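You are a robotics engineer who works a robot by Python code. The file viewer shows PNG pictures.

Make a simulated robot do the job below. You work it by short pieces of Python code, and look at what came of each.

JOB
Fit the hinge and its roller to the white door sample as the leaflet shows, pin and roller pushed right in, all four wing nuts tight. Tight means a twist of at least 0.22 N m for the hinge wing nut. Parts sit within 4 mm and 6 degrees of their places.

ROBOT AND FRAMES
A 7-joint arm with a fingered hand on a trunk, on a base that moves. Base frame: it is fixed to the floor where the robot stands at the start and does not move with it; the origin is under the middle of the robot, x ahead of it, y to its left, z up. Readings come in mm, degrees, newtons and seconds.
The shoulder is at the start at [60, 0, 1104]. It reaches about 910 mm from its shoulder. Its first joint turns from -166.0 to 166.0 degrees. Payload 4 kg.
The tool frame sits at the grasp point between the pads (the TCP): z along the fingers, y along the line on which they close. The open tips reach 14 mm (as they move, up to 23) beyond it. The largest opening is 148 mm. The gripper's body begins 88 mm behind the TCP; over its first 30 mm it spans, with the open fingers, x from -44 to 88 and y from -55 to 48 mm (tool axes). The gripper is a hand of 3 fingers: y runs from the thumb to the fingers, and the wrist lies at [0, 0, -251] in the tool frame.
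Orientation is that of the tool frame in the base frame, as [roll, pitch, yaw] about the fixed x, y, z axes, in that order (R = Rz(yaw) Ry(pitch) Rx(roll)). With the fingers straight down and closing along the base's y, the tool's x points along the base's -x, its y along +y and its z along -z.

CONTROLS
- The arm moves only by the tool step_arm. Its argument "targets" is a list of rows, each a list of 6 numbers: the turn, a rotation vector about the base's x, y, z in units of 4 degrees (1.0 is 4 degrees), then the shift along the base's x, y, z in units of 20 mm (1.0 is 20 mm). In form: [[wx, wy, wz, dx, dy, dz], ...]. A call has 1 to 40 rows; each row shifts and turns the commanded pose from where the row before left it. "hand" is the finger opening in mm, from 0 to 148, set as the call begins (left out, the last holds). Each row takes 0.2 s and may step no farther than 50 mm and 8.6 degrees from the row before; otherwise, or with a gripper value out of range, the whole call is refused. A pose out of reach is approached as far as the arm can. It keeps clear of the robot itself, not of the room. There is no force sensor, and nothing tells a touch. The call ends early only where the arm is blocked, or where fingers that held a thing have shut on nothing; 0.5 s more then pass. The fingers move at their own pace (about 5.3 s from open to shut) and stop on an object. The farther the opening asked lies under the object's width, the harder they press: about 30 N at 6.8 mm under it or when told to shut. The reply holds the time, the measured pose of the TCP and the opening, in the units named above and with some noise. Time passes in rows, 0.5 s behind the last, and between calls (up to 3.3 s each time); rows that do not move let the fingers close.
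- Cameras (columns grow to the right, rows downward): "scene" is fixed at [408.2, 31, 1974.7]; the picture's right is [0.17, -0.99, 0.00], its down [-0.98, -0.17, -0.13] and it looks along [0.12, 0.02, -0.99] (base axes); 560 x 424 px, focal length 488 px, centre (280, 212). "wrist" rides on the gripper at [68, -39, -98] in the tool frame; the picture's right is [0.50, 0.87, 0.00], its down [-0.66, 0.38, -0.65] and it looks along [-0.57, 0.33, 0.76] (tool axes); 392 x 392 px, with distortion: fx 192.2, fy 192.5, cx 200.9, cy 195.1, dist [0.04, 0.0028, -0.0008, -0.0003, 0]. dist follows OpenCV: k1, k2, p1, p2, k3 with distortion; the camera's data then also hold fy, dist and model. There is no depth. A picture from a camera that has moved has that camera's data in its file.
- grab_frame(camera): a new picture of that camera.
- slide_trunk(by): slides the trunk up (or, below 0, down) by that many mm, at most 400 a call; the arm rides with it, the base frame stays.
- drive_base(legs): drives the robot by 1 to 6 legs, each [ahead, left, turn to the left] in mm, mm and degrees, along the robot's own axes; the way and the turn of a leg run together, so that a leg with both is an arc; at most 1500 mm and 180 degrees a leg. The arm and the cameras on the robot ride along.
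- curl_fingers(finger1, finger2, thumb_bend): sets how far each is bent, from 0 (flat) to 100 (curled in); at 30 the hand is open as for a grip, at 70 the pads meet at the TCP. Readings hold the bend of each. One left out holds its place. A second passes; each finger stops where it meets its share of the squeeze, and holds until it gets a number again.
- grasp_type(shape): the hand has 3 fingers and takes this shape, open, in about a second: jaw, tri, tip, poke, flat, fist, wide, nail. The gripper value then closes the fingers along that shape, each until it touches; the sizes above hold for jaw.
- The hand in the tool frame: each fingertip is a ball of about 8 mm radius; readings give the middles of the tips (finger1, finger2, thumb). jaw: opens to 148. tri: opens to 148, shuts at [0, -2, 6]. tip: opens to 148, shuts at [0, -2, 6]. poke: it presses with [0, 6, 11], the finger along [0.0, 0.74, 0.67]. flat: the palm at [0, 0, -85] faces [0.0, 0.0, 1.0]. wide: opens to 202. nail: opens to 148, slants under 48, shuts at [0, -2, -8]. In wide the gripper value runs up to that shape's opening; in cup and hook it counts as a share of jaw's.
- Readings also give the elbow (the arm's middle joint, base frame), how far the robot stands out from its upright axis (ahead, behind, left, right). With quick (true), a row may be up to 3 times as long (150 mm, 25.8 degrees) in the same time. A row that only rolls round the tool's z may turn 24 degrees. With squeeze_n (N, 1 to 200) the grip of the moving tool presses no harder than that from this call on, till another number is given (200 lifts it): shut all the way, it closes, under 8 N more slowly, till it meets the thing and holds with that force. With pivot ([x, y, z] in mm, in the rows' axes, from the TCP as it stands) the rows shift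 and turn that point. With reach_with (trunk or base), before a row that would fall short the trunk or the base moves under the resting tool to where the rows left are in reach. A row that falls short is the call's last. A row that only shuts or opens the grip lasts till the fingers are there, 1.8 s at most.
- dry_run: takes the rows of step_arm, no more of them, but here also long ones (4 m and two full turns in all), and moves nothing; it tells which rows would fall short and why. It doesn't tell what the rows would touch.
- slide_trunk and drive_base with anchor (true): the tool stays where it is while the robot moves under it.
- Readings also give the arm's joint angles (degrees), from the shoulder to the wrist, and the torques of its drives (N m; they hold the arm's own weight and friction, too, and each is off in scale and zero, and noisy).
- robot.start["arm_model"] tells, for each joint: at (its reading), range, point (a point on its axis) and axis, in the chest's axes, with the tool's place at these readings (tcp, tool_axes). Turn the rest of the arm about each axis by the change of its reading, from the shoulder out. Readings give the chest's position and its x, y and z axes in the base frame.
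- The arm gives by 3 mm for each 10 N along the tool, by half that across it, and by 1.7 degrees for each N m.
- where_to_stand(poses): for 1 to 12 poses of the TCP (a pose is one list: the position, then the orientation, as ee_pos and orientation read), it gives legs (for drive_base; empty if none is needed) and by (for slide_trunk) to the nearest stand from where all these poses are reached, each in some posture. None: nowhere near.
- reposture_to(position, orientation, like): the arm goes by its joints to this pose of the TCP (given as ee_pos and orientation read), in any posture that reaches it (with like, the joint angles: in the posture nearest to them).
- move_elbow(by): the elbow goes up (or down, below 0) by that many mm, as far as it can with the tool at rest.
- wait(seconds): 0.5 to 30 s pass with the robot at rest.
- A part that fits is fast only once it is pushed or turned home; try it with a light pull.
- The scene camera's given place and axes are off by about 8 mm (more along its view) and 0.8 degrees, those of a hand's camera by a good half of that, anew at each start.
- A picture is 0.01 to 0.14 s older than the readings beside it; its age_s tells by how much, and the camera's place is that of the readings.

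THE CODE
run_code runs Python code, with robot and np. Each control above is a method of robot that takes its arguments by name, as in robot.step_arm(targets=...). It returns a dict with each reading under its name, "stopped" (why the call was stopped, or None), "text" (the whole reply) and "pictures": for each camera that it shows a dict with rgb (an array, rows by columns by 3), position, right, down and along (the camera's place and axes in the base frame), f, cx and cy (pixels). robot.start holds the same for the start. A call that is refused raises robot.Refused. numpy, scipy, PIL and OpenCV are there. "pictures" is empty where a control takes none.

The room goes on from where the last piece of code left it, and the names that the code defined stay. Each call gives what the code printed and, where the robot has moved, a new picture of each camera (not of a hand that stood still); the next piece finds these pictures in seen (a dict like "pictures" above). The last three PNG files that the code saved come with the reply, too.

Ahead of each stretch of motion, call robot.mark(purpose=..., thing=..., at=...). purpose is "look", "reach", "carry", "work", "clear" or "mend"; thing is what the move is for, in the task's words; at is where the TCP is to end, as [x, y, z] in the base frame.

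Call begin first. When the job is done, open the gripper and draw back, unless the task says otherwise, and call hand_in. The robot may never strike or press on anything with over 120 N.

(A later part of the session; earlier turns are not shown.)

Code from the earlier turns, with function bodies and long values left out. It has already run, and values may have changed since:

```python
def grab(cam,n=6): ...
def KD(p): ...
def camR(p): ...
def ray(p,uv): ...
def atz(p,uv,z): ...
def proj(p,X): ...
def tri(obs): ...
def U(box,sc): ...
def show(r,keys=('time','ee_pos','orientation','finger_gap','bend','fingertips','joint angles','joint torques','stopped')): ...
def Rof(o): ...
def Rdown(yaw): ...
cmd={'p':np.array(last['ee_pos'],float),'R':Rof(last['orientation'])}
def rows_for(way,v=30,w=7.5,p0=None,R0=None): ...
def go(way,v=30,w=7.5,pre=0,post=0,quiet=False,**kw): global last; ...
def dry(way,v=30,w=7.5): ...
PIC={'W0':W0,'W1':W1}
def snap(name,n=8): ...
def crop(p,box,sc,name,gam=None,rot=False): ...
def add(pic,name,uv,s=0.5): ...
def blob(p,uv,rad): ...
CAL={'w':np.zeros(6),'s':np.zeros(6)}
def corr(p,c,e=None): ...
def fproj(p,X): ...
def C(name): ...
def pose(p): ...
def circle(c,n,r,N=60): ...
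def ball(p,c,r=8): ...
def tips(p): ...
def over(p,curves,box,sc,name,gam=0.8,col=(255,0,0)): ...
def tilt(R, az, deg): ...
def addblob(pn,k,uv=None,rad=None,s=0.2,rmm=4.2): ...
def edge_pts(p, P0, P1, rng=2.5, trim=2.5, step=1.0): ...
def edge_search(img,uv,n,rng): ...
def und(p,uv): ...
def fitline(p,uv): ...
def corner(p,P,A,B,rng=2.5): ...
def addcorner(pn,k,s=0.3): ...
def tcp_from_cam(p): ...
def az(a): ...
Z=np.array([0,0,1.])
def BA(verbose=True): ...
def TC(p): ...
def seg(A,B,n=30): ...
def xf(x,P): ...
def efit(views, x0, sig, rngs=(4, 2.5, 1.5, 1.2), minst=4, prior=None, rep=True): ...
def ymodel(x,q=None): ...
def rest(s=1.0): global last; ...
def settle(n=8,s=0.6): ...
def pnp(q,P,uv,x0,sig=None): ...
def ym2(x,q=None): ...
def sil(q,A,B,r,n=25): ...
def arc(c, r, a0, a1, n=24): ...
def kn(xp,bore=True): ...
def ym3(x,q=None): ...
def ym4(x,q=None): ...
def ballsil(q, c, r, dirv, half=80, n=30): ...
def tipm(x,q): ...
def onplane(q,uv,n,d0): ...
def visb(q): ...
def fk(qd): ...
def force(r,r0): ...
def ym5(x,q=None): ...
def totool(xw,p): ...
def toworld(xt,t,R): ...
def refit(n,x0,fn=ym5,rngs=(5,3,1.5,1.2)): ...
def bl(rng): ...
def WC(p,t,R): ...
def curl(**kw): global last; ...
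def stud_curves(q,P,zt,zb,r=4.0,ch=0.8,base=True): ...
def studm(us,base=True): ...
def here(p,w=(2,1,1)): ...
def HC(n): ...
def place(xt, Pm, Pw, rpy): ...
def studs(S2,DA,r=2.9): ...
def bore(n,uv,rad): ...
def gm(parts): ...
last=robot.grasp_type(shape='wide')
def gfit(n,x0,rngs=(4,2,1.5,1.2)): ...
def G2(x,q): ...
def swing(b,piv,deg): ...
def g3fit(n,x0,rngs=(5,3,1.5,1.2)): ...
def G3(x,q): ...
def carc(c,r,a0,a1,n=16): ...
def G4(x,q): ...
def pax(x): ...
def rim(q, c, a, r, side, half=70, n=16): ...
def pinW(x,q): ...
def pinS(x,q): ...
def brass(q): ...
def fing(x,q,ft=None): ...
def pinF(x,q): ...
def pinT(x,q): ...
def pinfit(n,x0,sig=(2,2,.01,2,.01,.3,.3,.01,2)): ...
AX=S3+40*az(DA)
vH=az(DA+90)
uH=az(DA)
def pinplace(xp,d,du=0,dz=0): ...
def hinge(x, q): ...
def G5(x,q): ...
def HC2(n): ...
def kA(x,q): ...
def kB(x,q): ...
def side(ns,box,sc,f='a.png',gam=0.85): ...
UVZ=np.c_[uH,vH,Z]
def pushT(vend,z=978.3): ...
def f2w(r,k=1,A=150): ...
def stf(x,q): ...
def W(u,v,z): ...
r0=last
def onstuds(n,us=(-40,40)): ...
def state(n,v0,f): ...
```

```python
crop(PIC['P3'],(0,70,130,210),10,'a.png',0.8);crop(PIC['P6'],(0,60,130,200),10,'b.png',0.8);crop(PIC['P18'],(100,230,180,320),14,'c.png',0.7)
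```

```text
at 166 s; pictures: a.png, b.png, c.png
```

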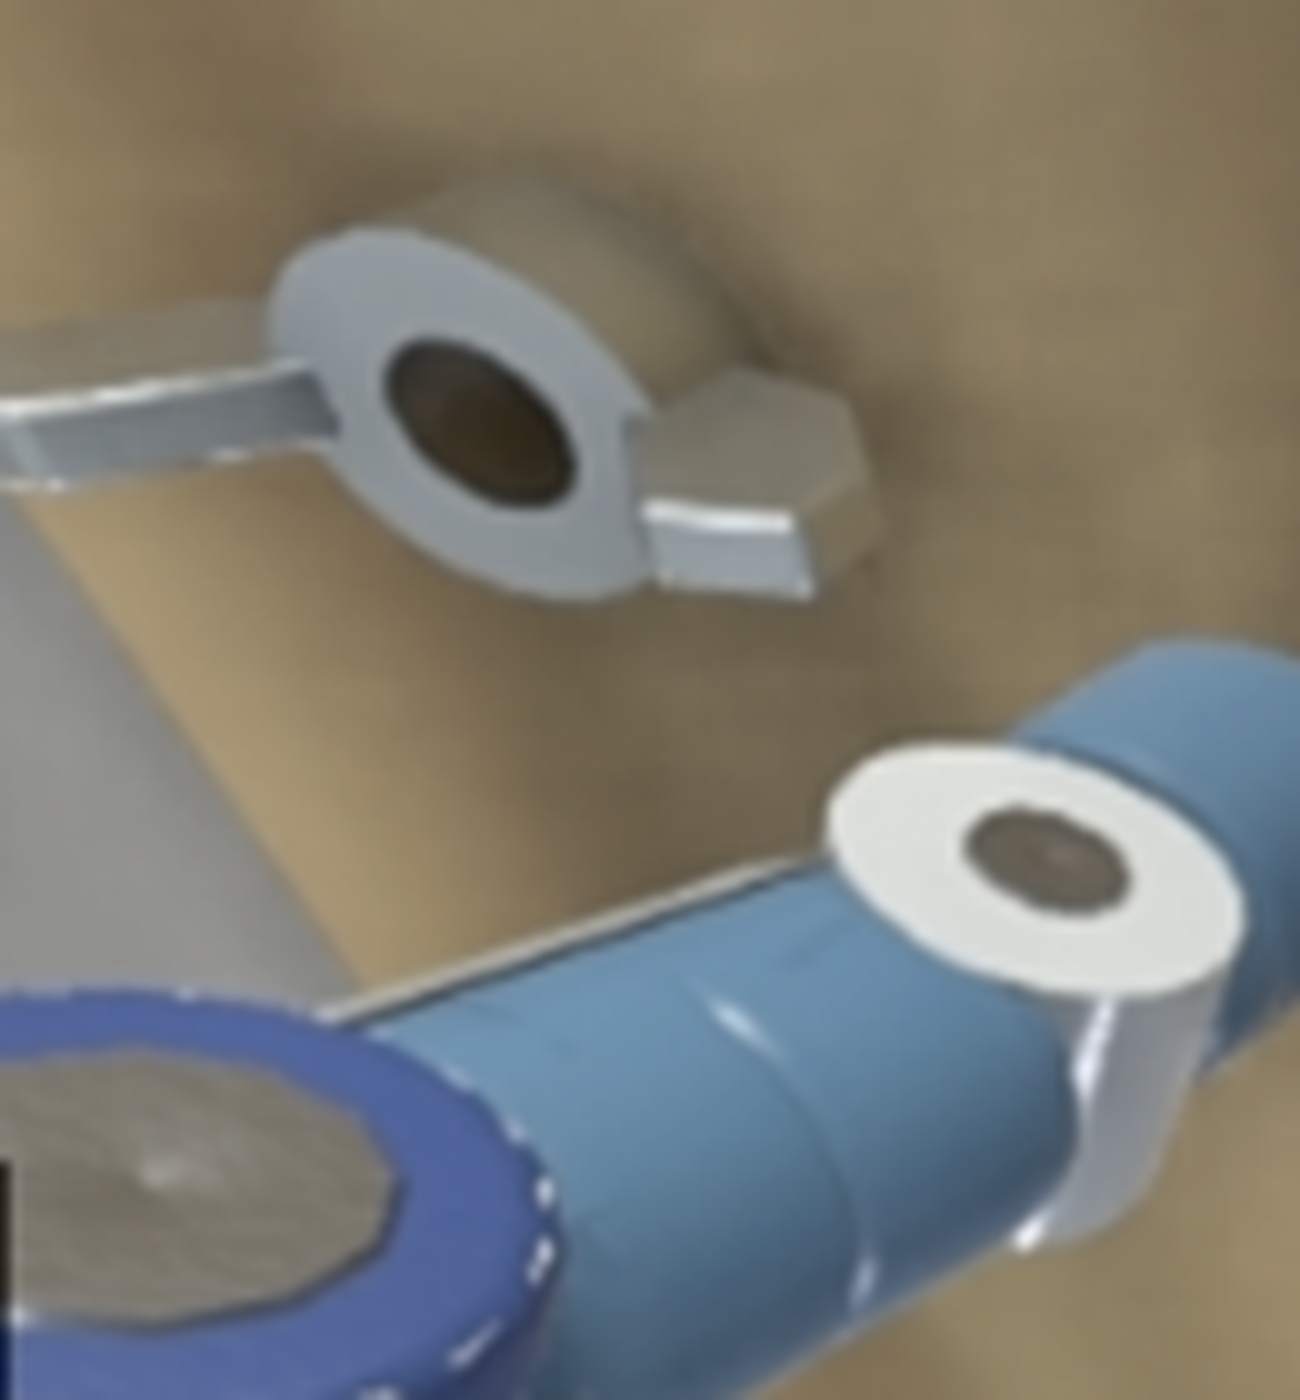

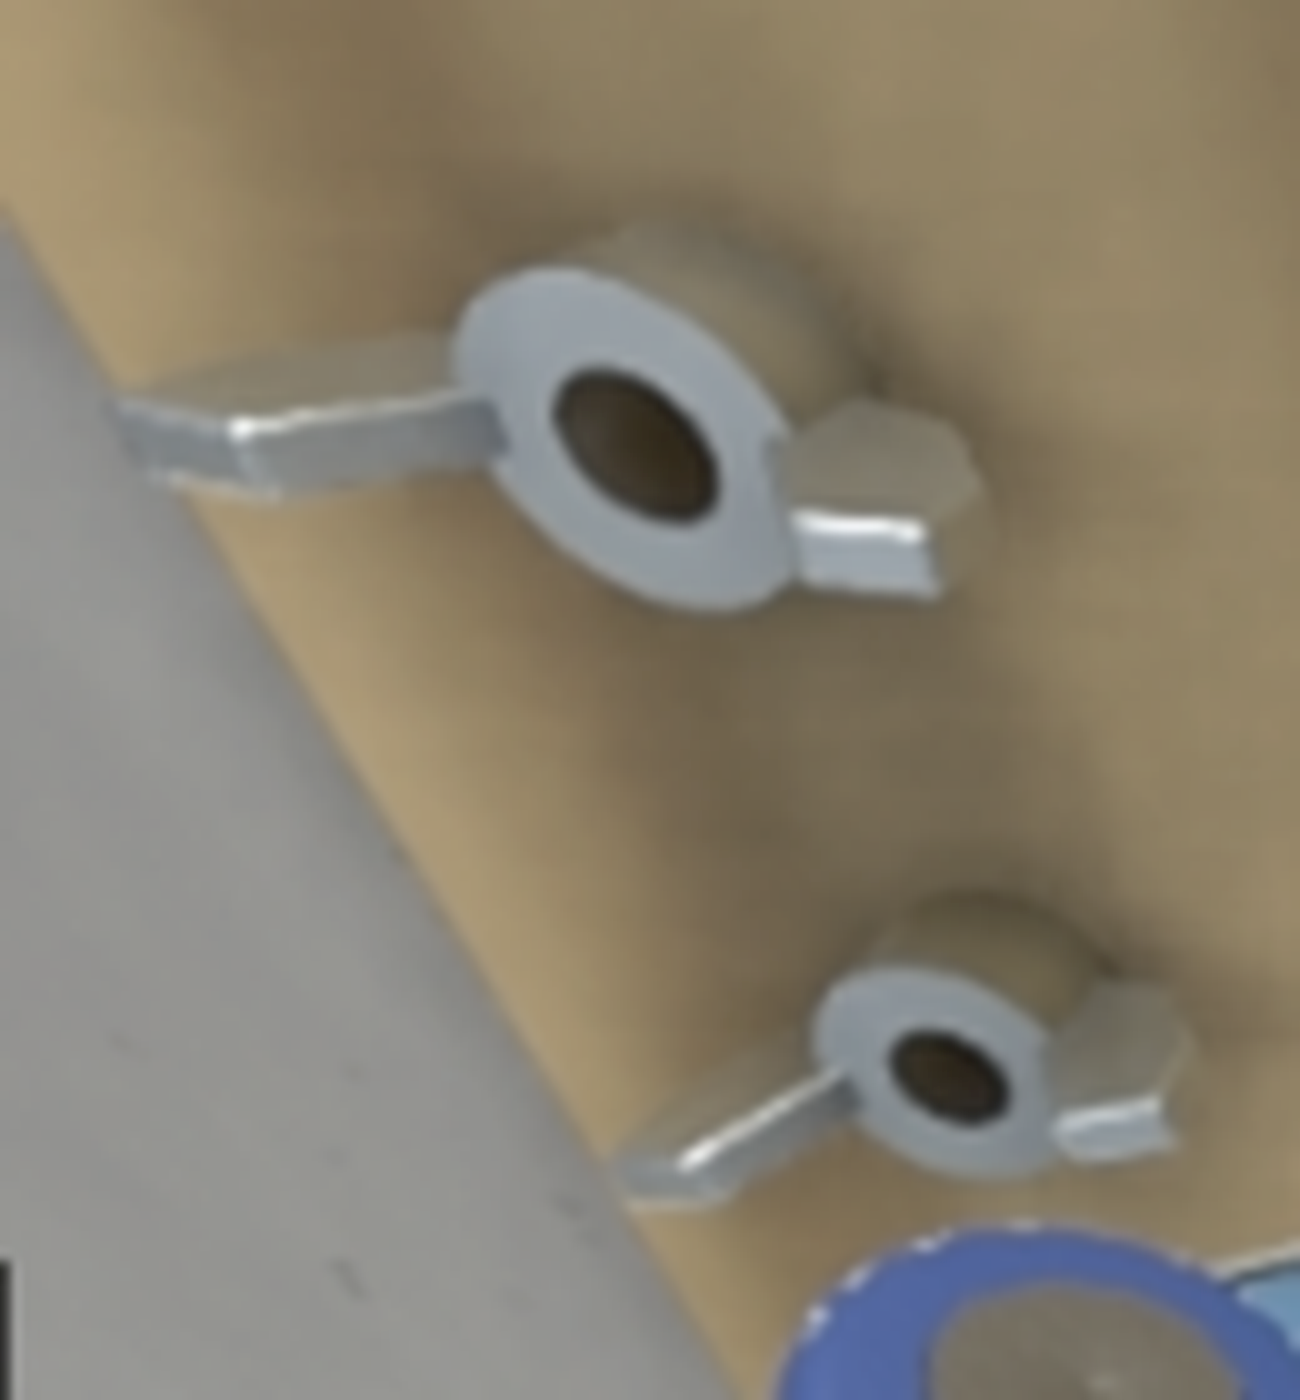

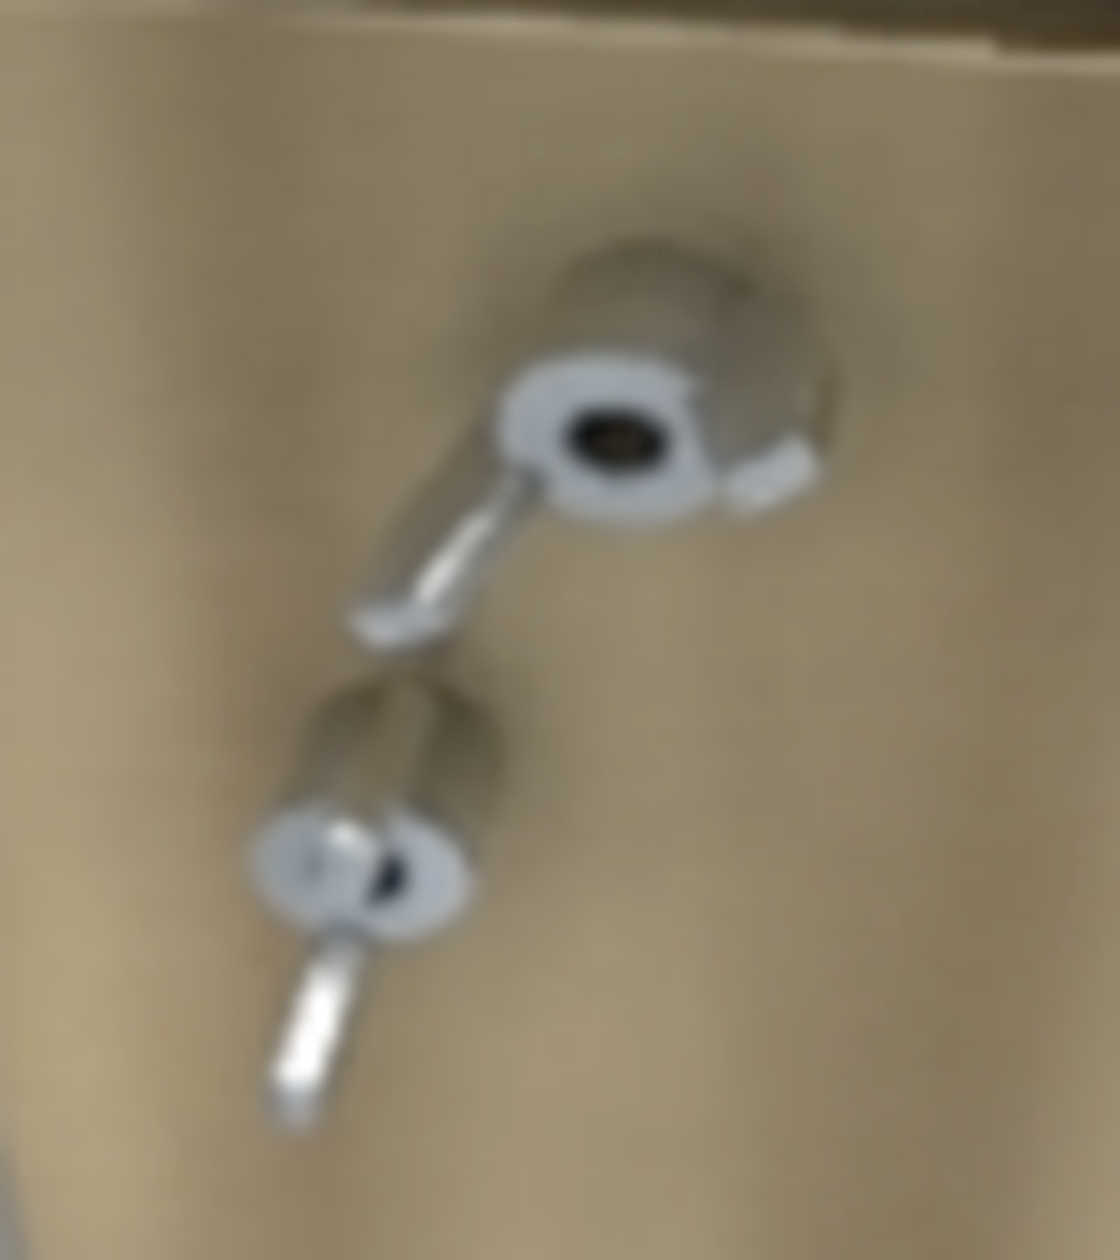

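```python
q1,q3,q6=HC2('P1'),HC2('P3'),HC2('P6')
u1=U((265,5,392,135),9);u3=U((0,70,130,210),10);u6=U((0,60,130,200),10)
c,e=tri([(q1,u1(710,798)),(q3,u3(482,422)),(q6,u6(636,443))]);print('hub',c,e)
print('hub R',tri([(q1,u1(302,493)),(q6,u6(950,1076))]))
def hubtop(x,q): return [circle(x[:3],Z,x[3],30),carc(x[:3],x[4],25,155),carc(x[:3],x[4],205,320)]
x=efit([(q1,hubtop),(q3,hubtop),(q6,hubtop)],np.r_[c,4.2,9.5],[3,3,3,1,1]);c=x[:3]
a,_=tri([(q1,u1(592,995)),(q3,u3(652,545)),(q6,u6(798,548))]);b,_=tri([(q1,u1(520,1056)),(q3,u3(803,556)),(q6,u6(930,558))])
a2,_=tri([(q1,u1(1000,667)),(q6,u6(248,462))]);b2,_=tri([(q1,u1(1101,572)),(q6,u6(132,440))])
for p in (a,b,a2,b2): print(p-c,np.hypot(*(p-c)[:2]))
w=(b-b2)*[1,1,0];w/=np.linalg.norm(w);n=np.cross(Z,w);print('az',np.degrees(np.arctan2(w[1],w[0])))
for k in [(640,415),(645,507),(793,520),(870,478),(845,400),(748,366),(665,398)]:
    o,d=ray(q3,u3(*k));p=o+d*((c+2*n-o)@n)/(d@n);print(k,round((p-c)@w,1),round(p[2]-938.9,1))
for k in [(795,513),(812,598)]: print((atz(q3,u3(*k),b[2])-c)@n)
over(q3,hubtop(x,q3)+[circle([c[0],c[1],938.9],Z,x[4])],(0,70,110,150),12,'a.png')
```

```text
hub [ 584.4 -126.4  950. ] [0.3, 0.6, 0.8]
hub R (array([ 591.5, -169.1,  949.5]), [0.5, 0.5])
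fit [ 584.46 -126.73  950.93    4.23    9.17] sd [0.05 0.03 0.06 0.04 0.03] px [(np.float64(0.14), 62, 62), (np.float64(0.16), 61, 62), (np.float64(0.93), 27, 62)]
[13.84 -0.17 10.07] 13.844599476830922
[20.14  0.03  9.27] 20.1435138313729
[-13.06   0.73   9.77] 13.076635119745088
[-19.36   0.63   8.87] 19.36660120000463
az -0.8702487108087928
(640, 415) 8.3 12.2
(645, 507) 13.9 23.1
(793, 520) 20.2 22.2
(870, 478) 21.1 15.8
(845, 400) 15.7 5.9
(748, 366) 9.4 3.2
(665, 398) 8.2 9.5
1.9858520495740228
-2.425091455645257
at 166 s; pictures: a.png
```

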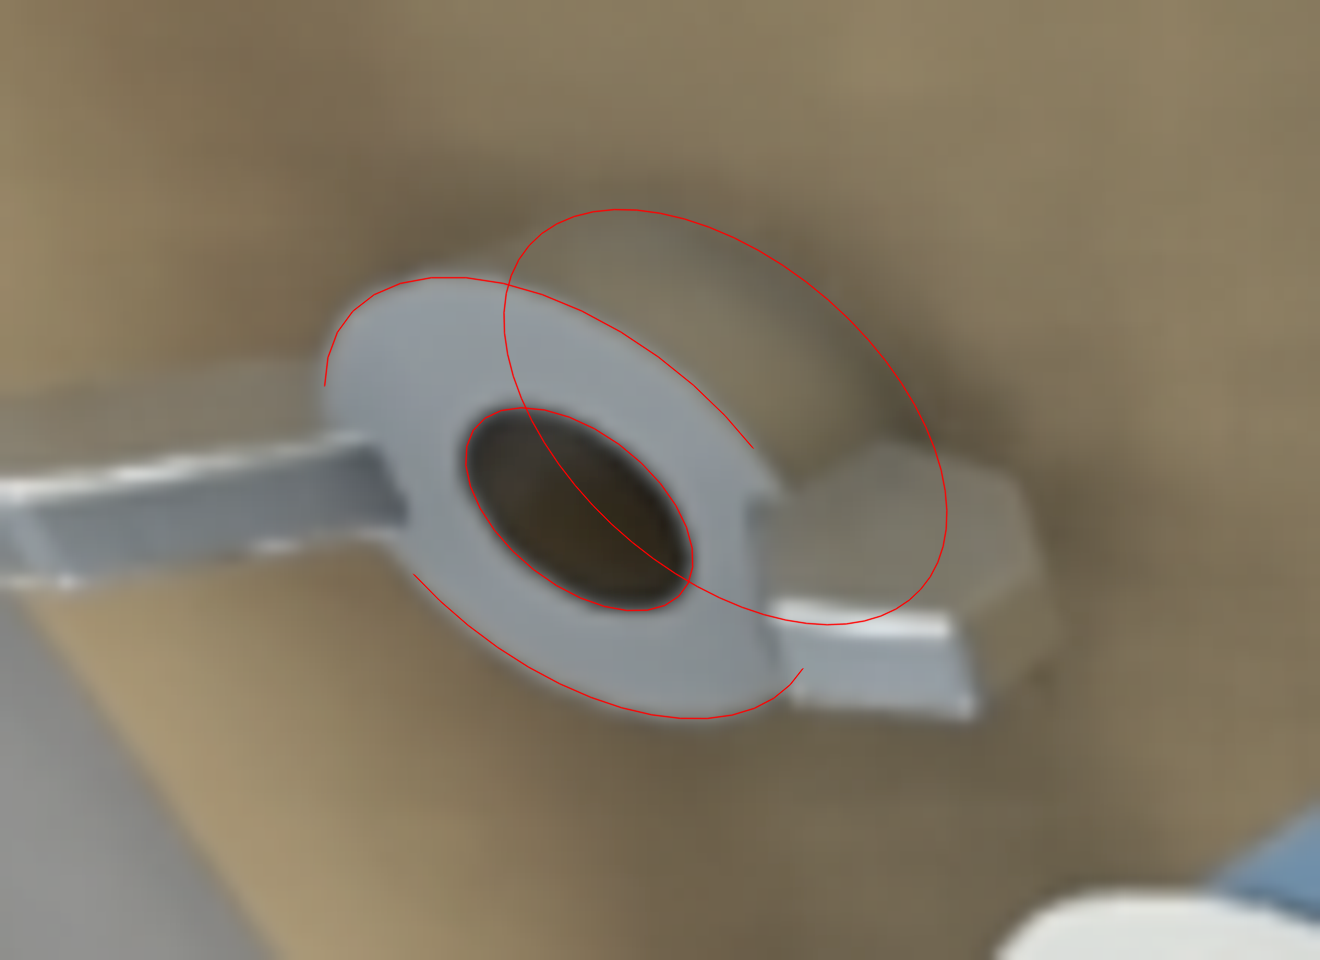

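```python
NH=11.8
def nutM(x,q,wings=(1,-1),arcs=((25,155),(205,335))):  # origin at the hub's base; wings along x
    L=[circle([0,0,NH],Z,4.25,24)]+[carc([0,0,NH],9.25,a,b) for a,b in arcs]
    for s in wings:
        L+=[seg([s*14.3,t,21.9],[s*19.2,t,21.3],6) for t in (-2.1,2.1)]+[seg([s*19.9,-1.3,21.2],[s*19.9,1.3,21.2],4)]
    return [xf(x,k) for k in L]
u=U((100,230,180,320),14);q=HC2('P18')
nL=atz(q,u(617,438),950.7);wa=atz(q,u(808,452),960.2)-atz(q,u(360,628),960.2);aL=np.degrees(np.arctan2(wa[1],wa[0]));print(nL,aL)
qs=corr(PIC['S6'],CAL['s'])
xL=efit([(HC2(n),nutM) for n in ('P18','P16','P11')],[nL[0],nL[1],938.9,0,0,aL],[3,3,.01,.01,.01,9],rngs=(2.5,1.5))
over(qs,nutM(xL,qs),(260,165,320,210),16,'a.png')
yaw=xL[5]+180;R=Rdown(yaw);G=xL[:3]+14.5*Z-R@[0,-1.5,0]
way=[(W(0,-62,1000),None,14),(W(-25,-95,1012),Rdown(125),20,8.5),(G+32*Z,R,20,8.5)];dry(way);print(G,yaw,len(rows_for(way)[0]))
```

```text
[592.62  75.47 950.7 ] 39.59650847742223
fit [592.21  74.12 938.9    0.     0.    39.12] sd [0.08 0.09 0.01 0.01 0.01 0.38] px [(np.float64(0.46), 85, 88), (np.float64(0.48), 84, 88), (np.float64(0.29), 87, 88)]
every row is in reach
fingertips at the last pose, as now bent (base frame): [[567.0, 69.0, 980.0], [603.0, 103.0, 979.0], [606.0, 54.0, 981.0]]
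[591.26  75.28 953.4 ] 219.12229850274258 23
at 166 s; pictures: scene, wrist, a.png
```

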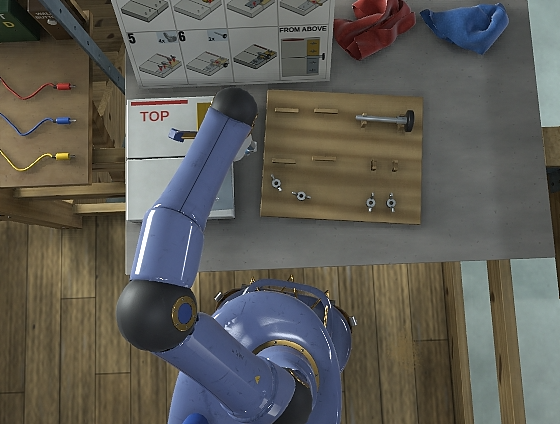

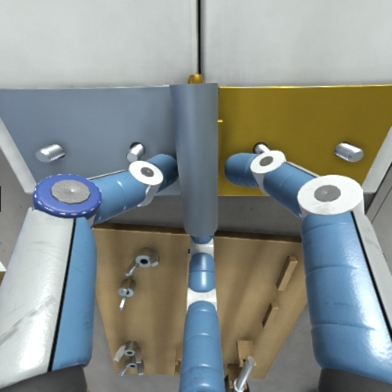

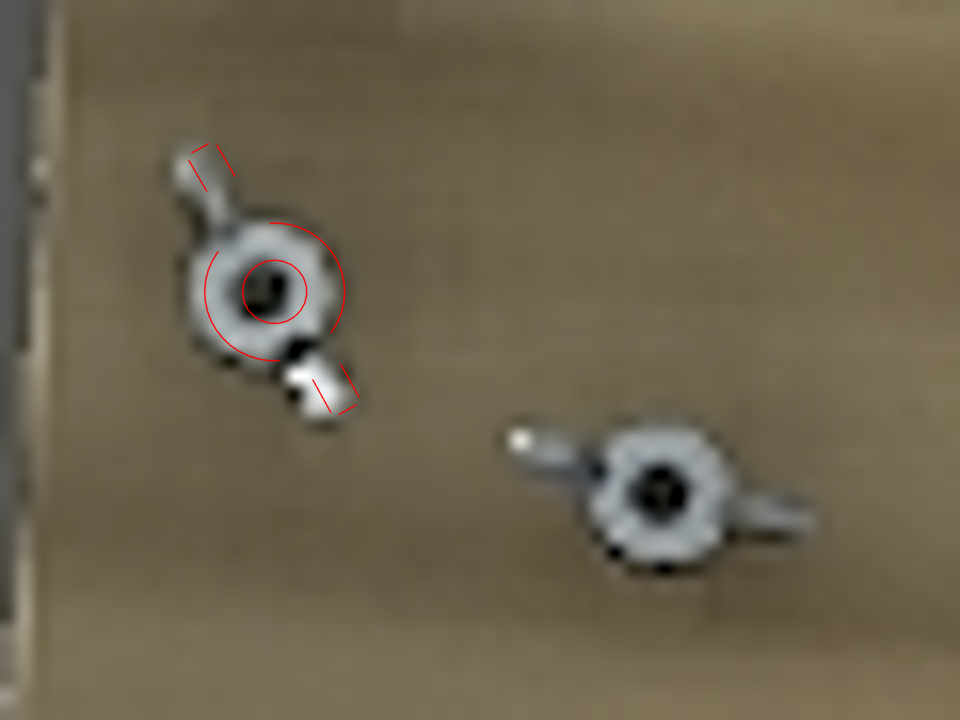

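```python
G[1]+=1
robot.mark(purpose='reach',thing='wing nut',at=list(map(float,G)))
way=[(W(0,-40,990),None,12),(W(0,-66,1000),None,16),(W(-25,-95,1012),Rdown(125),20,8.5),(G+28*Z,R,20,8.5)]
go(way,hand=40,squeeze_n=16,post=1); snap('N1'); q=HC2('N1')
xL=efit([(q,nutM)],xL+[0,1,0,0,0,0],[3,3,.01,.01,.01,9],rngs=(3,1.5,1.2)); print(totool(xL,PIC['N1']),tcp_from_cam(PIC['N1'])[0]-cmd['p'])
over(q,nutM(xL,q),(130,100,280,240),8,'a.png')
```

```text
time:171.3 | ee_pos:[591.3, 76.2, 981.9] | orientation:[179.7, 0.2, -141.1] | finger_gap:41.3 | bend:[59.0, 59.0, 59.0] | fingertips:[[24.0, 13.3, 6.1], [-24.4, 13.8, 5.0], [-0.2, -28.2, 5.5]] | joint angles:[-38.9, 19.8, -33.3, 113.2, 14.3, 50.9, -130.9] | joint torques:[0.4, -10.4, -1.33, -6.51, -0.07, -0.07, -0.11] | stopped:None
  err [ 0.04 -0.08  0.5 ] [ 0.36  0.03 -0.22]
fit [591.22  77.18 938.9   -0.     0.    39.29] sd [0.07 0.08 0.01 0.01 0.01 0.41] px [(np.float64(0.29), 88, 88)]
[ -1.54   2.23  44.77 179.63  -0.16 179.52] [ 0.24 -2.11  2.25]
at 171 s; pictures: scene, wrist, a.png
```

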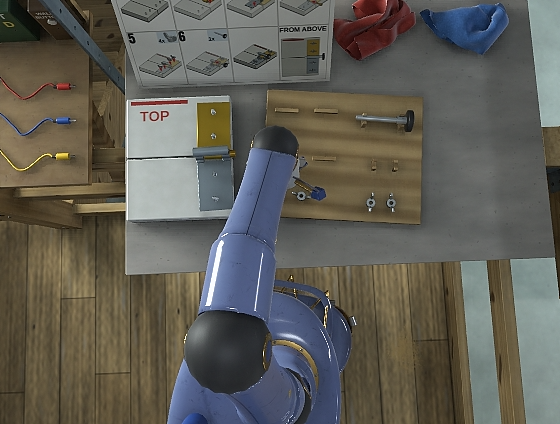

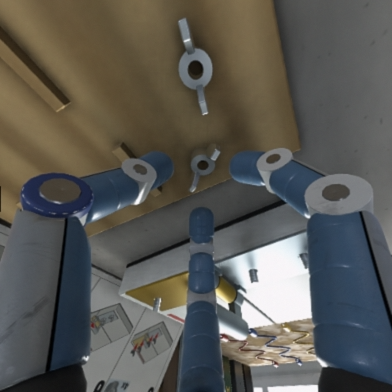

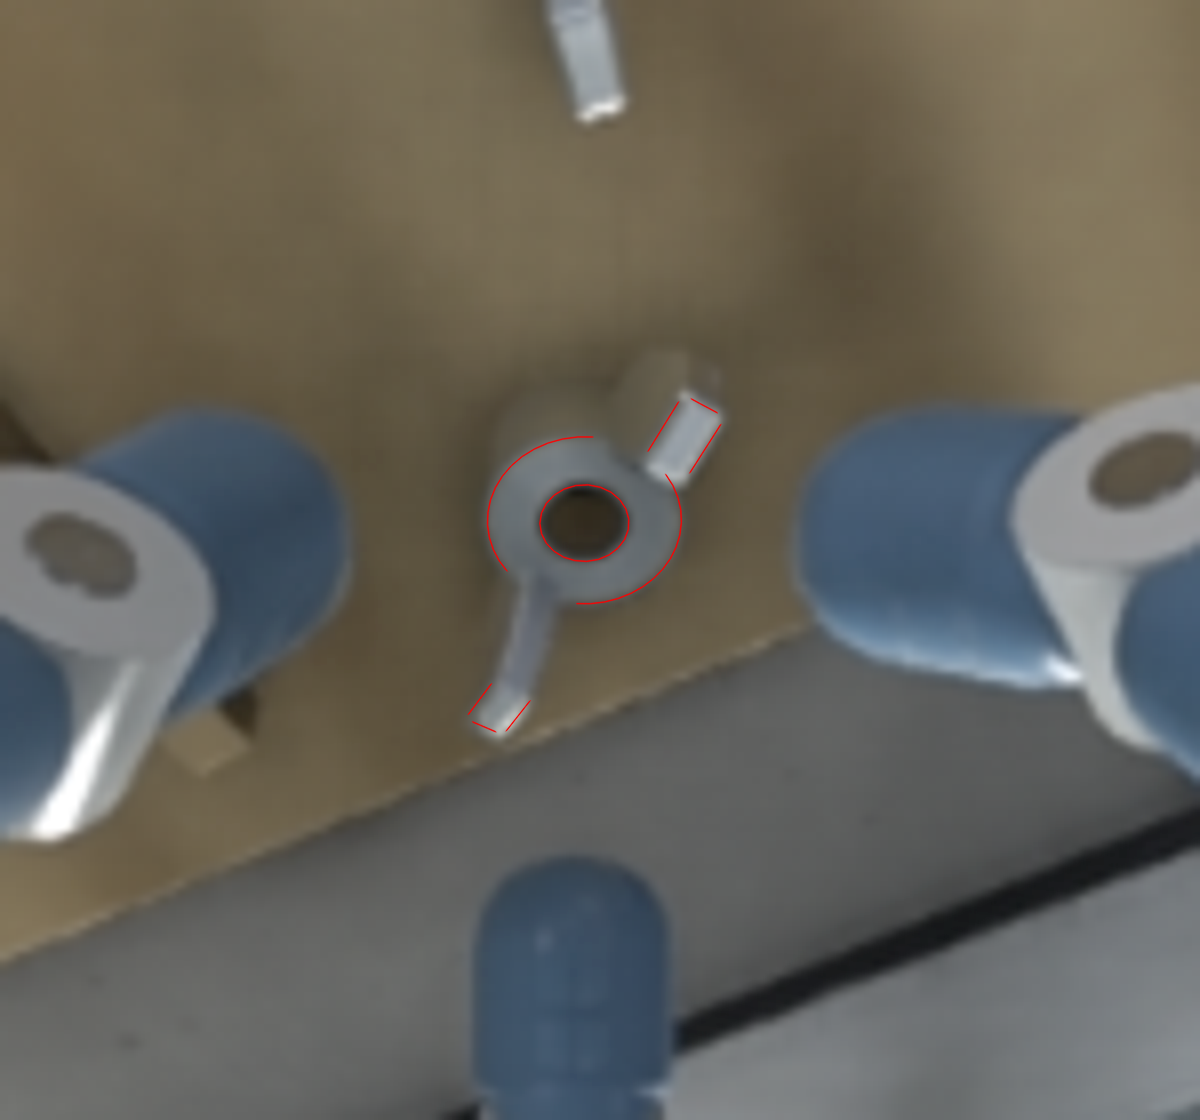

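```python
r0=last; G=cmd['p']+R@[-0.2,2.6,0]; G[2]=952.8
go([(G+6*Z,None,11),(G,None,3)]); snap('N2'); print(force(last,r0))
def nutfit(n,x0,sig=(3,3,3,6,6,9),f='a.png',**kw):
    q=TC(PIC[n]);fn=lambda x,q:nutM(x,q,**kw);x=efit([(q,fn)],x0,sig,rngs=(3.5,2,1.2));over(q,fn(x,q),(140,120,270,240),9,f);return x
xn=nutfit('N2',[0,-1.5,14,180,0,0],(3,3,3,.01,.01,9))
```

```text
time:172.6 | ee_pos:[589.7, 76.2, 954.6] | orientation:[179.7, 0.2, -141.2] | finger_gap:41.3 | bend:[59.0, 59.0, 59.0] | fingertips:[[24.0, 13.3, 6.1], [-24.4, 13.8, 5.0], [-0.2, -28.2, 5.5]] | joint angles:[-37.3, 22.5, -31.5, 115.3, 16.5, 46.4, -132.5] | joint torques:[0.39, -11.73, -1.46, -6.2, -0.03, -0.04, -0.12] | stopped:None
  err [-0.08 -2.23  1.8 ] [ 0.36  0.03 -0.32]
[ 0.2 -0.1 -1.3]
fit [ -1.7    0.38  14.82 180.     0.     0.01] sd [0.34 0.2  0.49 0.01 0.01 0.32] px [(np.float64(0.3), 87, 88)]
at 173 s; pictures: scene, wrist, a.png
```

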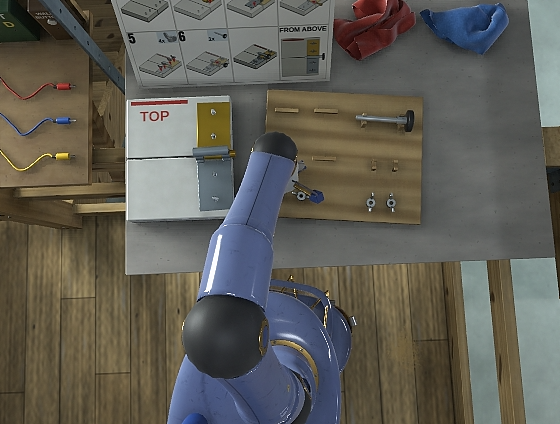

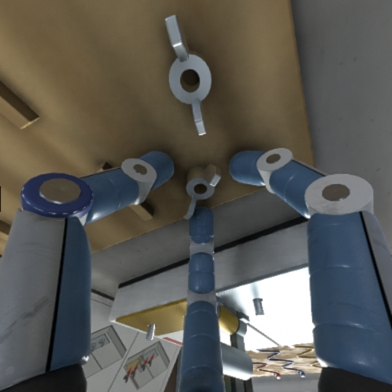

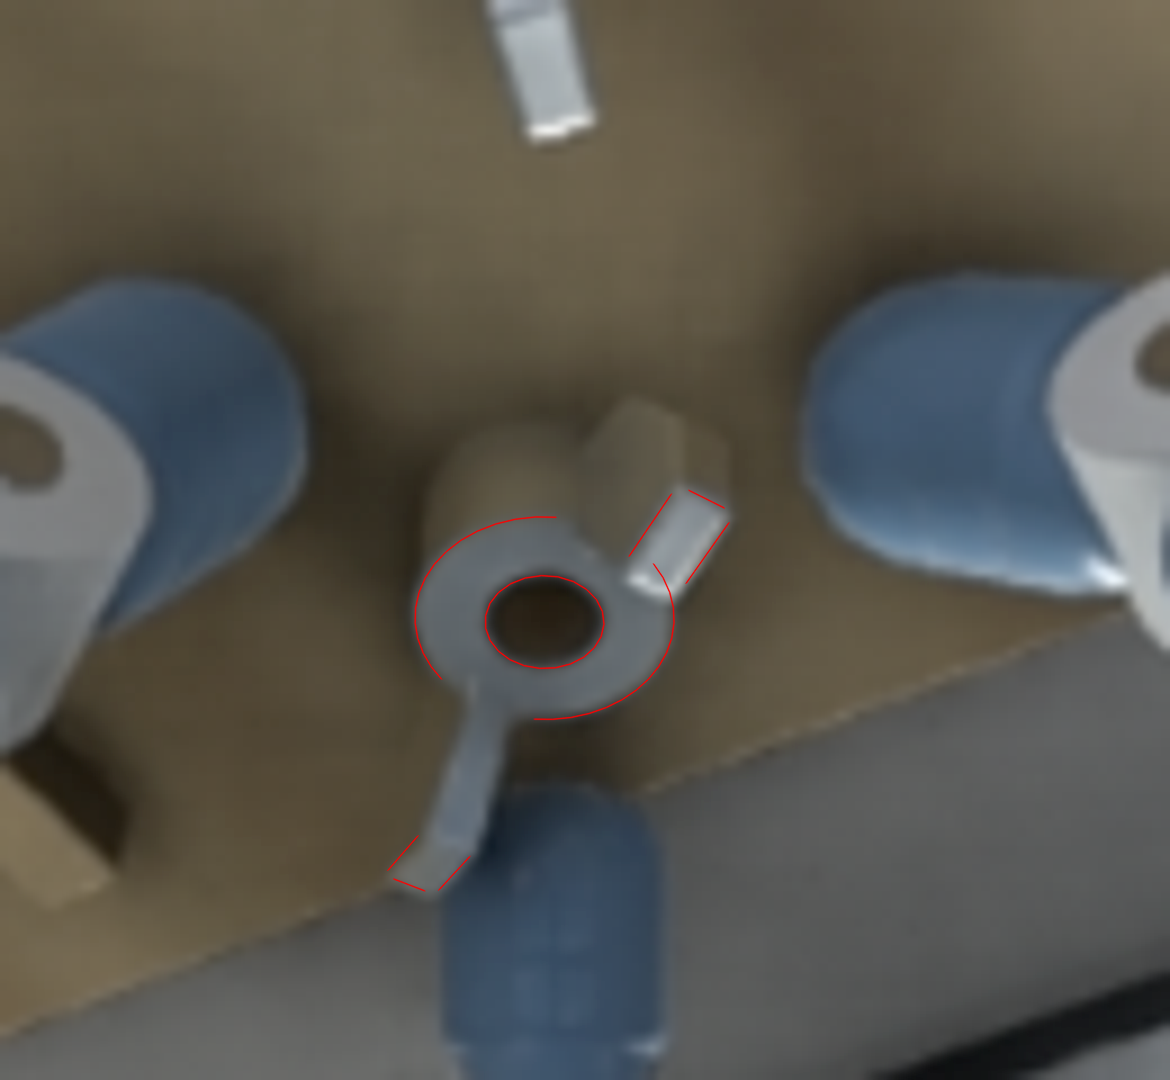

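```python
r0=last
go([(cmd['p']-1.8*Z+R@[-1.2,1.3,0],None,3)]); print(force(last,r0))
curl(finger1=71,finger2=71,thumb_bend=66); settle(3,0.5); snap('N3'); print(force(last,r0))
xn=nutfit('N3',[0,-1.5,13,180,0,0])
```

```text
time:173.1 | ee_pos:[589.8, 78.3, 952.1] | orientation:[179.7, 0.2, -141.2] | finger_gap:41.5 | bend:[59.0, 59.0, 59.0] | fingertips:[[23.8, 13.6, 5.3], [-24.4, 13.8, 5.0], [-0.2, -28.2, 5.5]] | joint angles:[-37.5, 22.7, -31.3, 115.3, 16.6, 46.2, -132.3] | joint torques:[0.01, -11.13, -1.15, -6.38, 0.03, -0.05, -0.08] | stopped:None
  err [-0.09 -1.89  1.1 ] [ 0.36  0.03 -0.32]
[-0.1 -0.4  0.7]
time:174.4 | ee_pos:[592.6, 77.8, 953.1] | orientation:[-179.9, 0.6, -141.3] | finger_gap:16.9 | bend:[61.0, 65.0, 67.0] | fingertips:[[19.7, 12.4, 7.1], [-12.6, 7.6, 6.6], [-0.1, -12.0, 4.9]] | joint angles:[-37.7, 22.6, -31.5, 115.3, 16.4, 45.9, -132.1] | joint torques:[-0.01, -9.39, 0.05, -3.38, 0.13, 0.69, -0.15] | stopped:None
time:174.9 | ee_pos:[590.9, 79.6, 952.6] | finger_gap:20.0 | bend:[62.0, 66.0, 65.0] | fingertips:[[20.2, 10.8, 7.8], [-13.0, 5.9, 7.0], [-0.6, -17.3, 5.8]]
time:175.4 | ee_pos:[591.1, 79.1, 952.7] | finger_gap:17.5 | bend:[62.0, 66.0, 67.0] | fingertips:[[20.2, 10.8, 7.8], [-11.6, 6.6, 6.7], [0.4, -14.8, 7.4]]
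time:175.9 | ee_pos:[591.1, 79.3, 953.0] | finger_gap:17.5 | bend:[62.0, 66.0, 65.0] | fingertips:[[19.0, 10.7, 7.7], [-10.9, 5.9, 8.2], [0.2, -15.5, 5.3]]
[1.7 1.6 7.1]
fit [ -3.3   -1.03  18.83 184.15   8.7   -8.31] sd [1.12 0.65 1.37 1.02 0.79 0.52] px [(np.float64(0.63), 58, 88)]
at 176 s; pictures: scene, wrist, a.png
```

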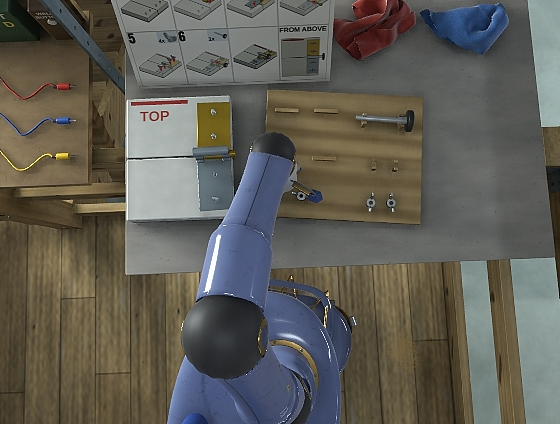

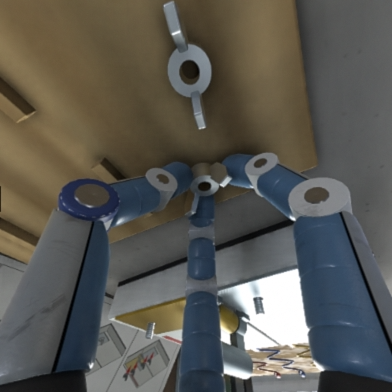

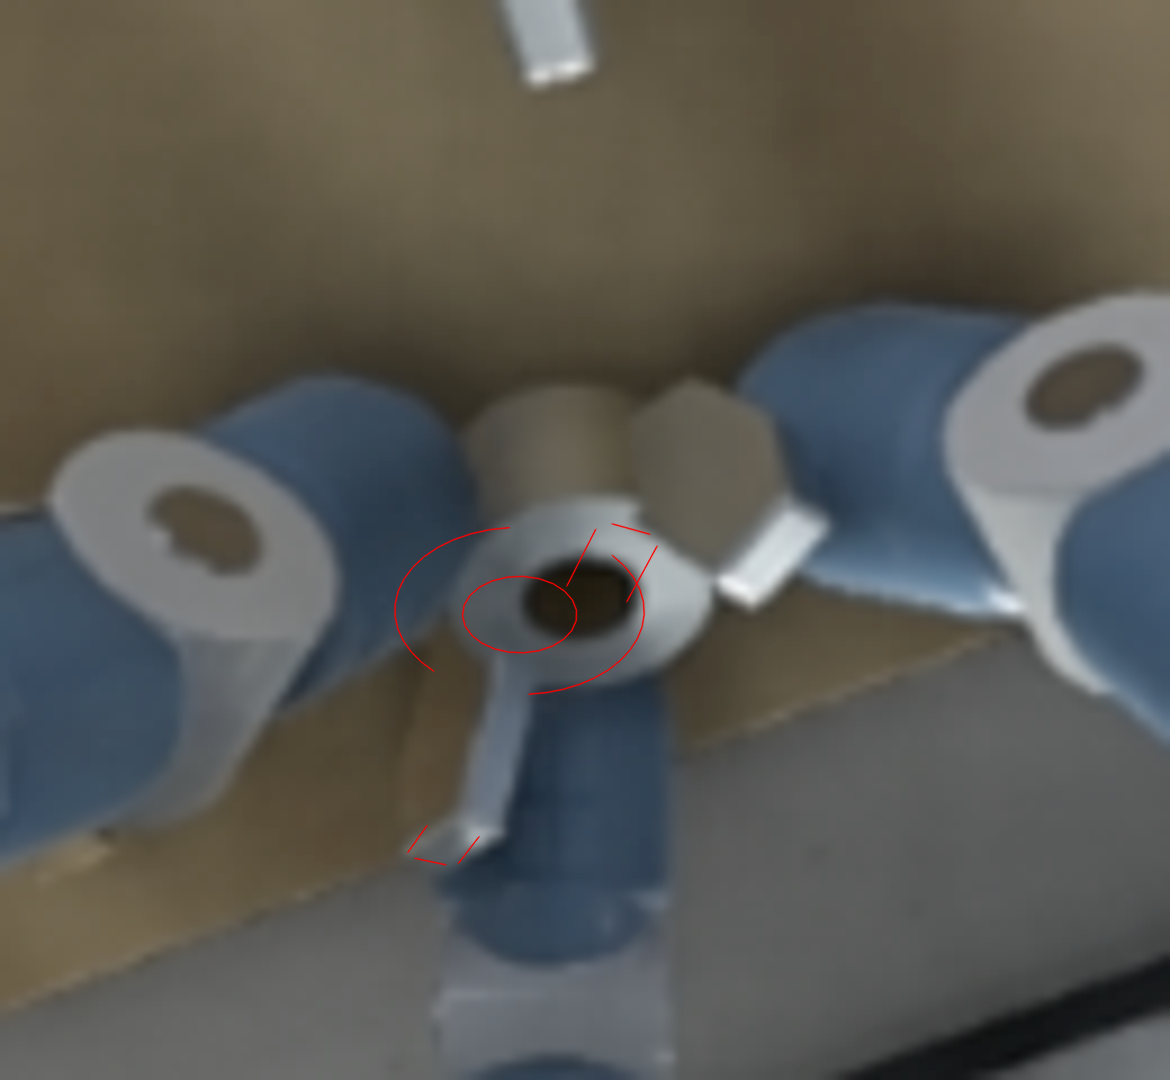

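```python
u=U((140,120,270,240),9)
NP=np.array([[0,0,NH],[13.5,0,22],[20,0,21.2],[-13.5,0,22],[-20,0,21.2],[-8.3,0,NH]])
x=pnp(TC(PIC['N3']),NP,[u(580,600),u(735,596),u(810,513),u(481,832),u(428,857),u(516,668)],[0,0,14,180,0,0])
xn=nutfit('N3',x)
```

```text
pnp [  6.69  -2.59   8.99 189.97   5.63   5.28] 0.74
fit [  3.89  -1.33  12.39 190.5    2.76   7.86] sd [0.55 0.31 0.66 0.53 0.7  0.57] px [(np.float64(0.28), 86, 88)]
at 176 s; pictures: a.png
```

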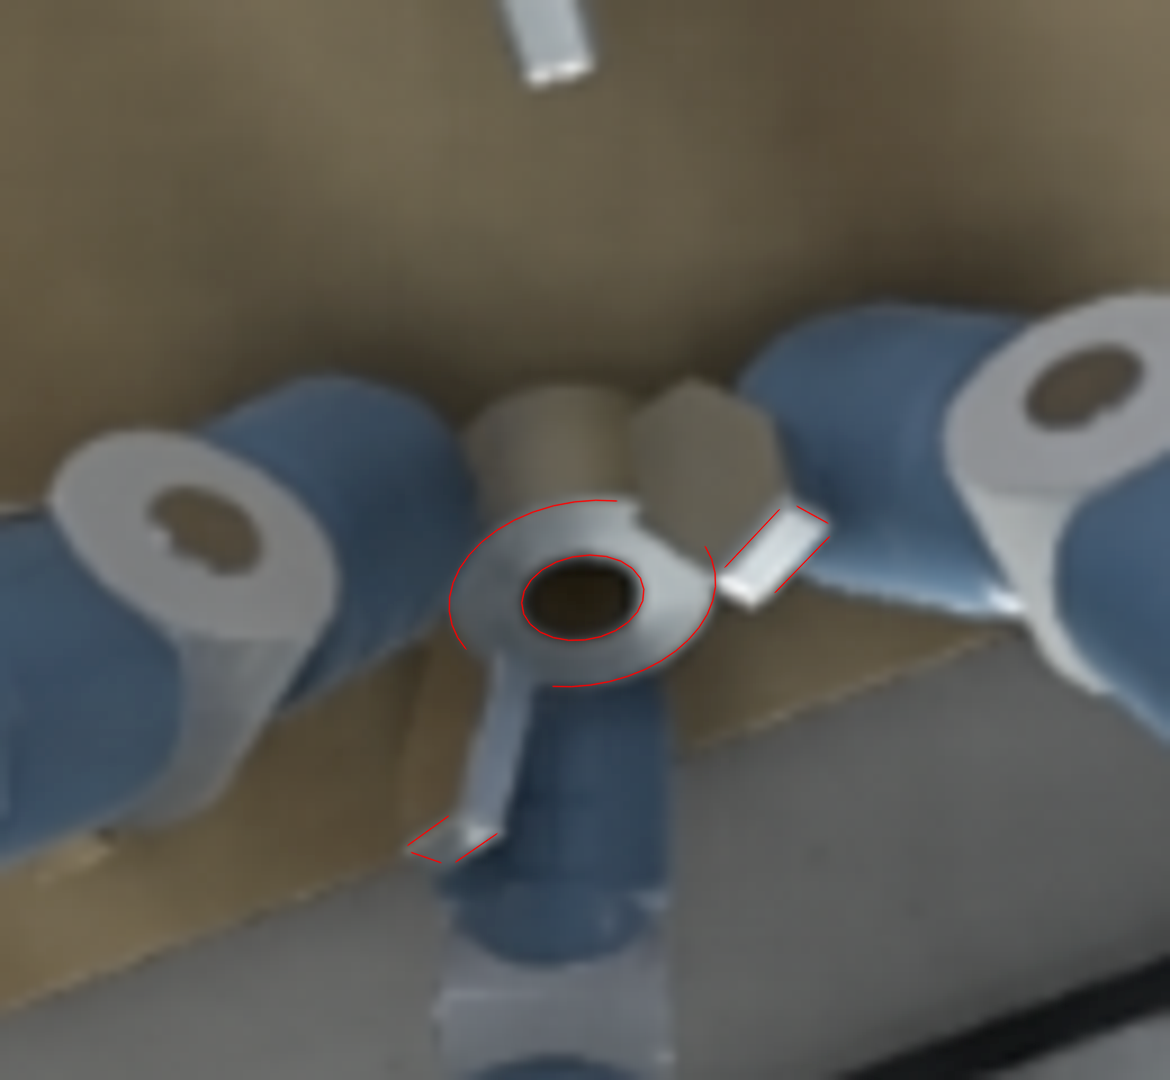

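```python
robot.mark(purpose='mend',thing='wing nut',at=list(map(float,cmd['p']+0.6*Z)))
curl(finger1=60,finger2=62,thumb_bend=64.3); snap('N4')
go([(cmd['p']+0.6*Z+R@[1.2,0,0],None)],squeeze_n=6); print(force(last,r0)); snap('N5')
xn=nutfit('N5',[1,-1,13.8,180,0,5],(3,3,3,3,3,9))
```

```text
time:177.1 | ee_pos:[590.1, 77.8, 955.1] | orientation:[179.8, 0.2, -141.3] | finger_gap:20.9 | bend:[61.0, 62.0, 64.0] | fingertips:[[20.8, 11.4, 8.8], [-17.5, 10.5, 8.6], [-0.1, -16.5, 5.3]] | joint angles:[-37.7, 22.5, -31.5, 115.3, 16.3, 46.3, -132.0] | joint torques:[0.11, -9.22, -1.05, -4.71, -0.15, -0.07, -0.05] | stopped:None
time:177.8 | ee_pos:[589.6, 78.6, 953.8] | orientation:[179.8, 0.4, -141.3] | finger_gap:22.2 | bend:[60.0, 62.0, 64.0] | fingertips:[[20.4, 12.8, 7.3], [-18.8, 10.7, 7.6], [-0.1, -16.5, 5.3]] | joint angles:[-37.6, 22.3, -31.4, 115.5, 16.4, 46.0, -132.2] | joint torques:[0.39, -9.79, -0.99, -4.41, -0.06, 0.26, -0.1] | stopped:None
  err [ 0.64 -0.83  2.2 ] [ 0.41 -0.19 -0.42]
[1.2 0.1 5. ]
fit [  1.86  -0.15  14.   181.58   0.6    5.77] sd [0.55 0.3  0.65 0.48 0.62 0.42] px [(np.float64(0.24), 88, 88)]
at 178 s; pictures: scene, wrist, a.png
```

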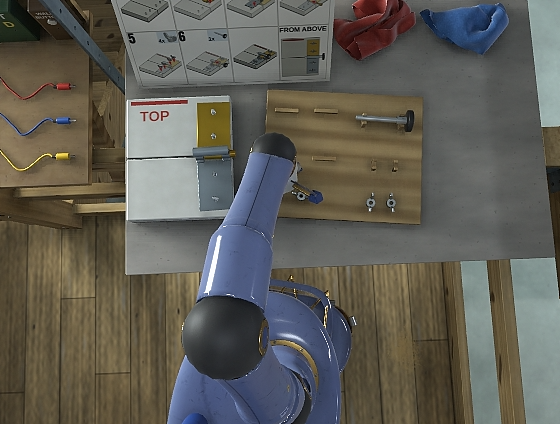

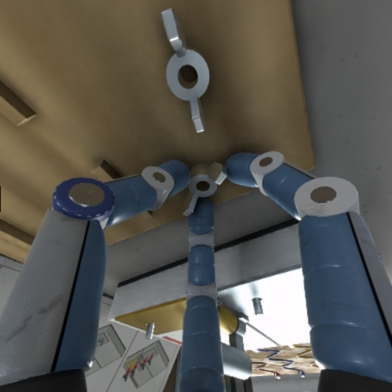

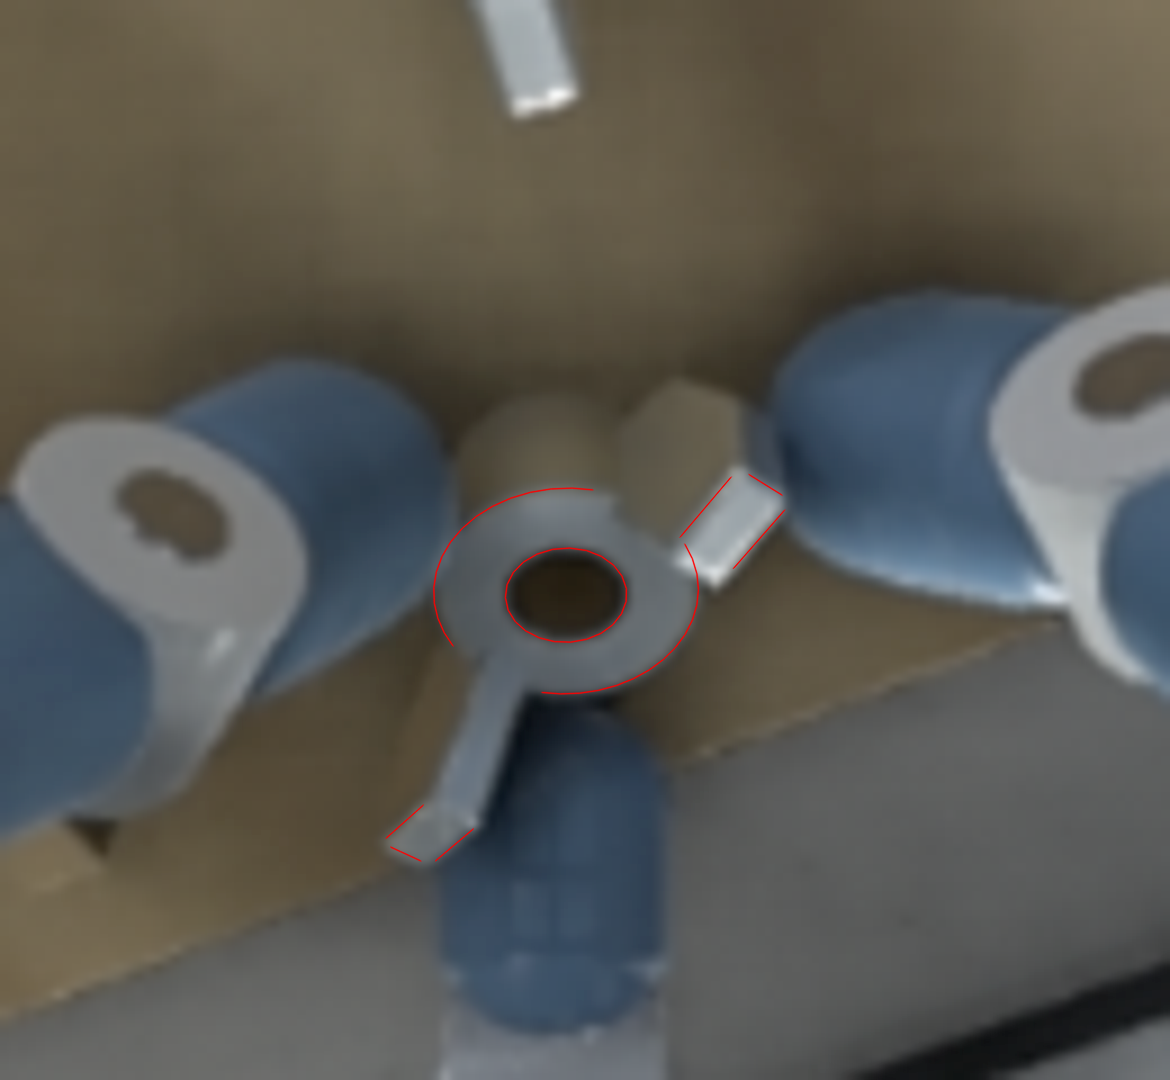

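```python
R=cmd['R']@Rof([0,0,5.5])
go([(cmd['p']+0.8*Z+R@[1.5,0.7,0],R)],hand=32,squeeze_n=6); print(force(last,r0))
go([],post=1,hand=0,squeeze_n=6); print(force(last,r0)); snap('N6')
xn=nutfit('N6',[0,-1,13.8,180,0,0],(3,3,3,5,5,9))
```

```text
time:178.4 | ee_pos:[587.1, 78.2, 953.2] | orientation:[179.8, 0.4, -146.5] | finger_gap:31.9 | bend:[62.0, 61.0, 62.0] | fingertips:[[19.5, 12.8, 6.2], [-20.9, 12.2, 6.6], [0.7, -24.1, 6.0]] | joint angles:[-40.5, 22.7, -34.6, 116.3, 18.3, 45.9, -128.5] | joint torques:[0.59, -10.68, -1.52, -6.87, -0.08, 0.04, -0.08] | stopped:None
  err [-0.22 -0.99  0.8 ] [ 0.39 -0.22 -0.12]
[ 0.2  0.2 -0.4]
time:180.0 | ee_pos:[587.4, 78.1, 953.4] | orientation:[179.9, 0.4, -146.5] | finger_gap:12.4 | bend:[66.0, 67.0, 67.0] | fingertips:[[12.8, 7.6, 6.1], [-11.9, 7.9, 6.7], [-0.2, -14.6, 5.5]] | joint angles:[-40.4, 22.7, -34.6, 116.2, 18.3, 45.9, -128.5] | joint torques:[0.21, -11.6, -1.57, -6.65, -0.12, 0.05, -0.07] | stopped:None
  err [ 0.08 -1.09  1.  ] [ 0.3  -0.28 -0.12]
[ 0.4  0.4 -1.3]
fit [  0.26   0.23  13.25 180.53  -0.33   0.71] sd [0.65 0.36 0.76 0.52 0.67 0.41] px [(np.float64(0.25), 79, 88)]
at 180 s; pictures: scene, wrist, a.png
```

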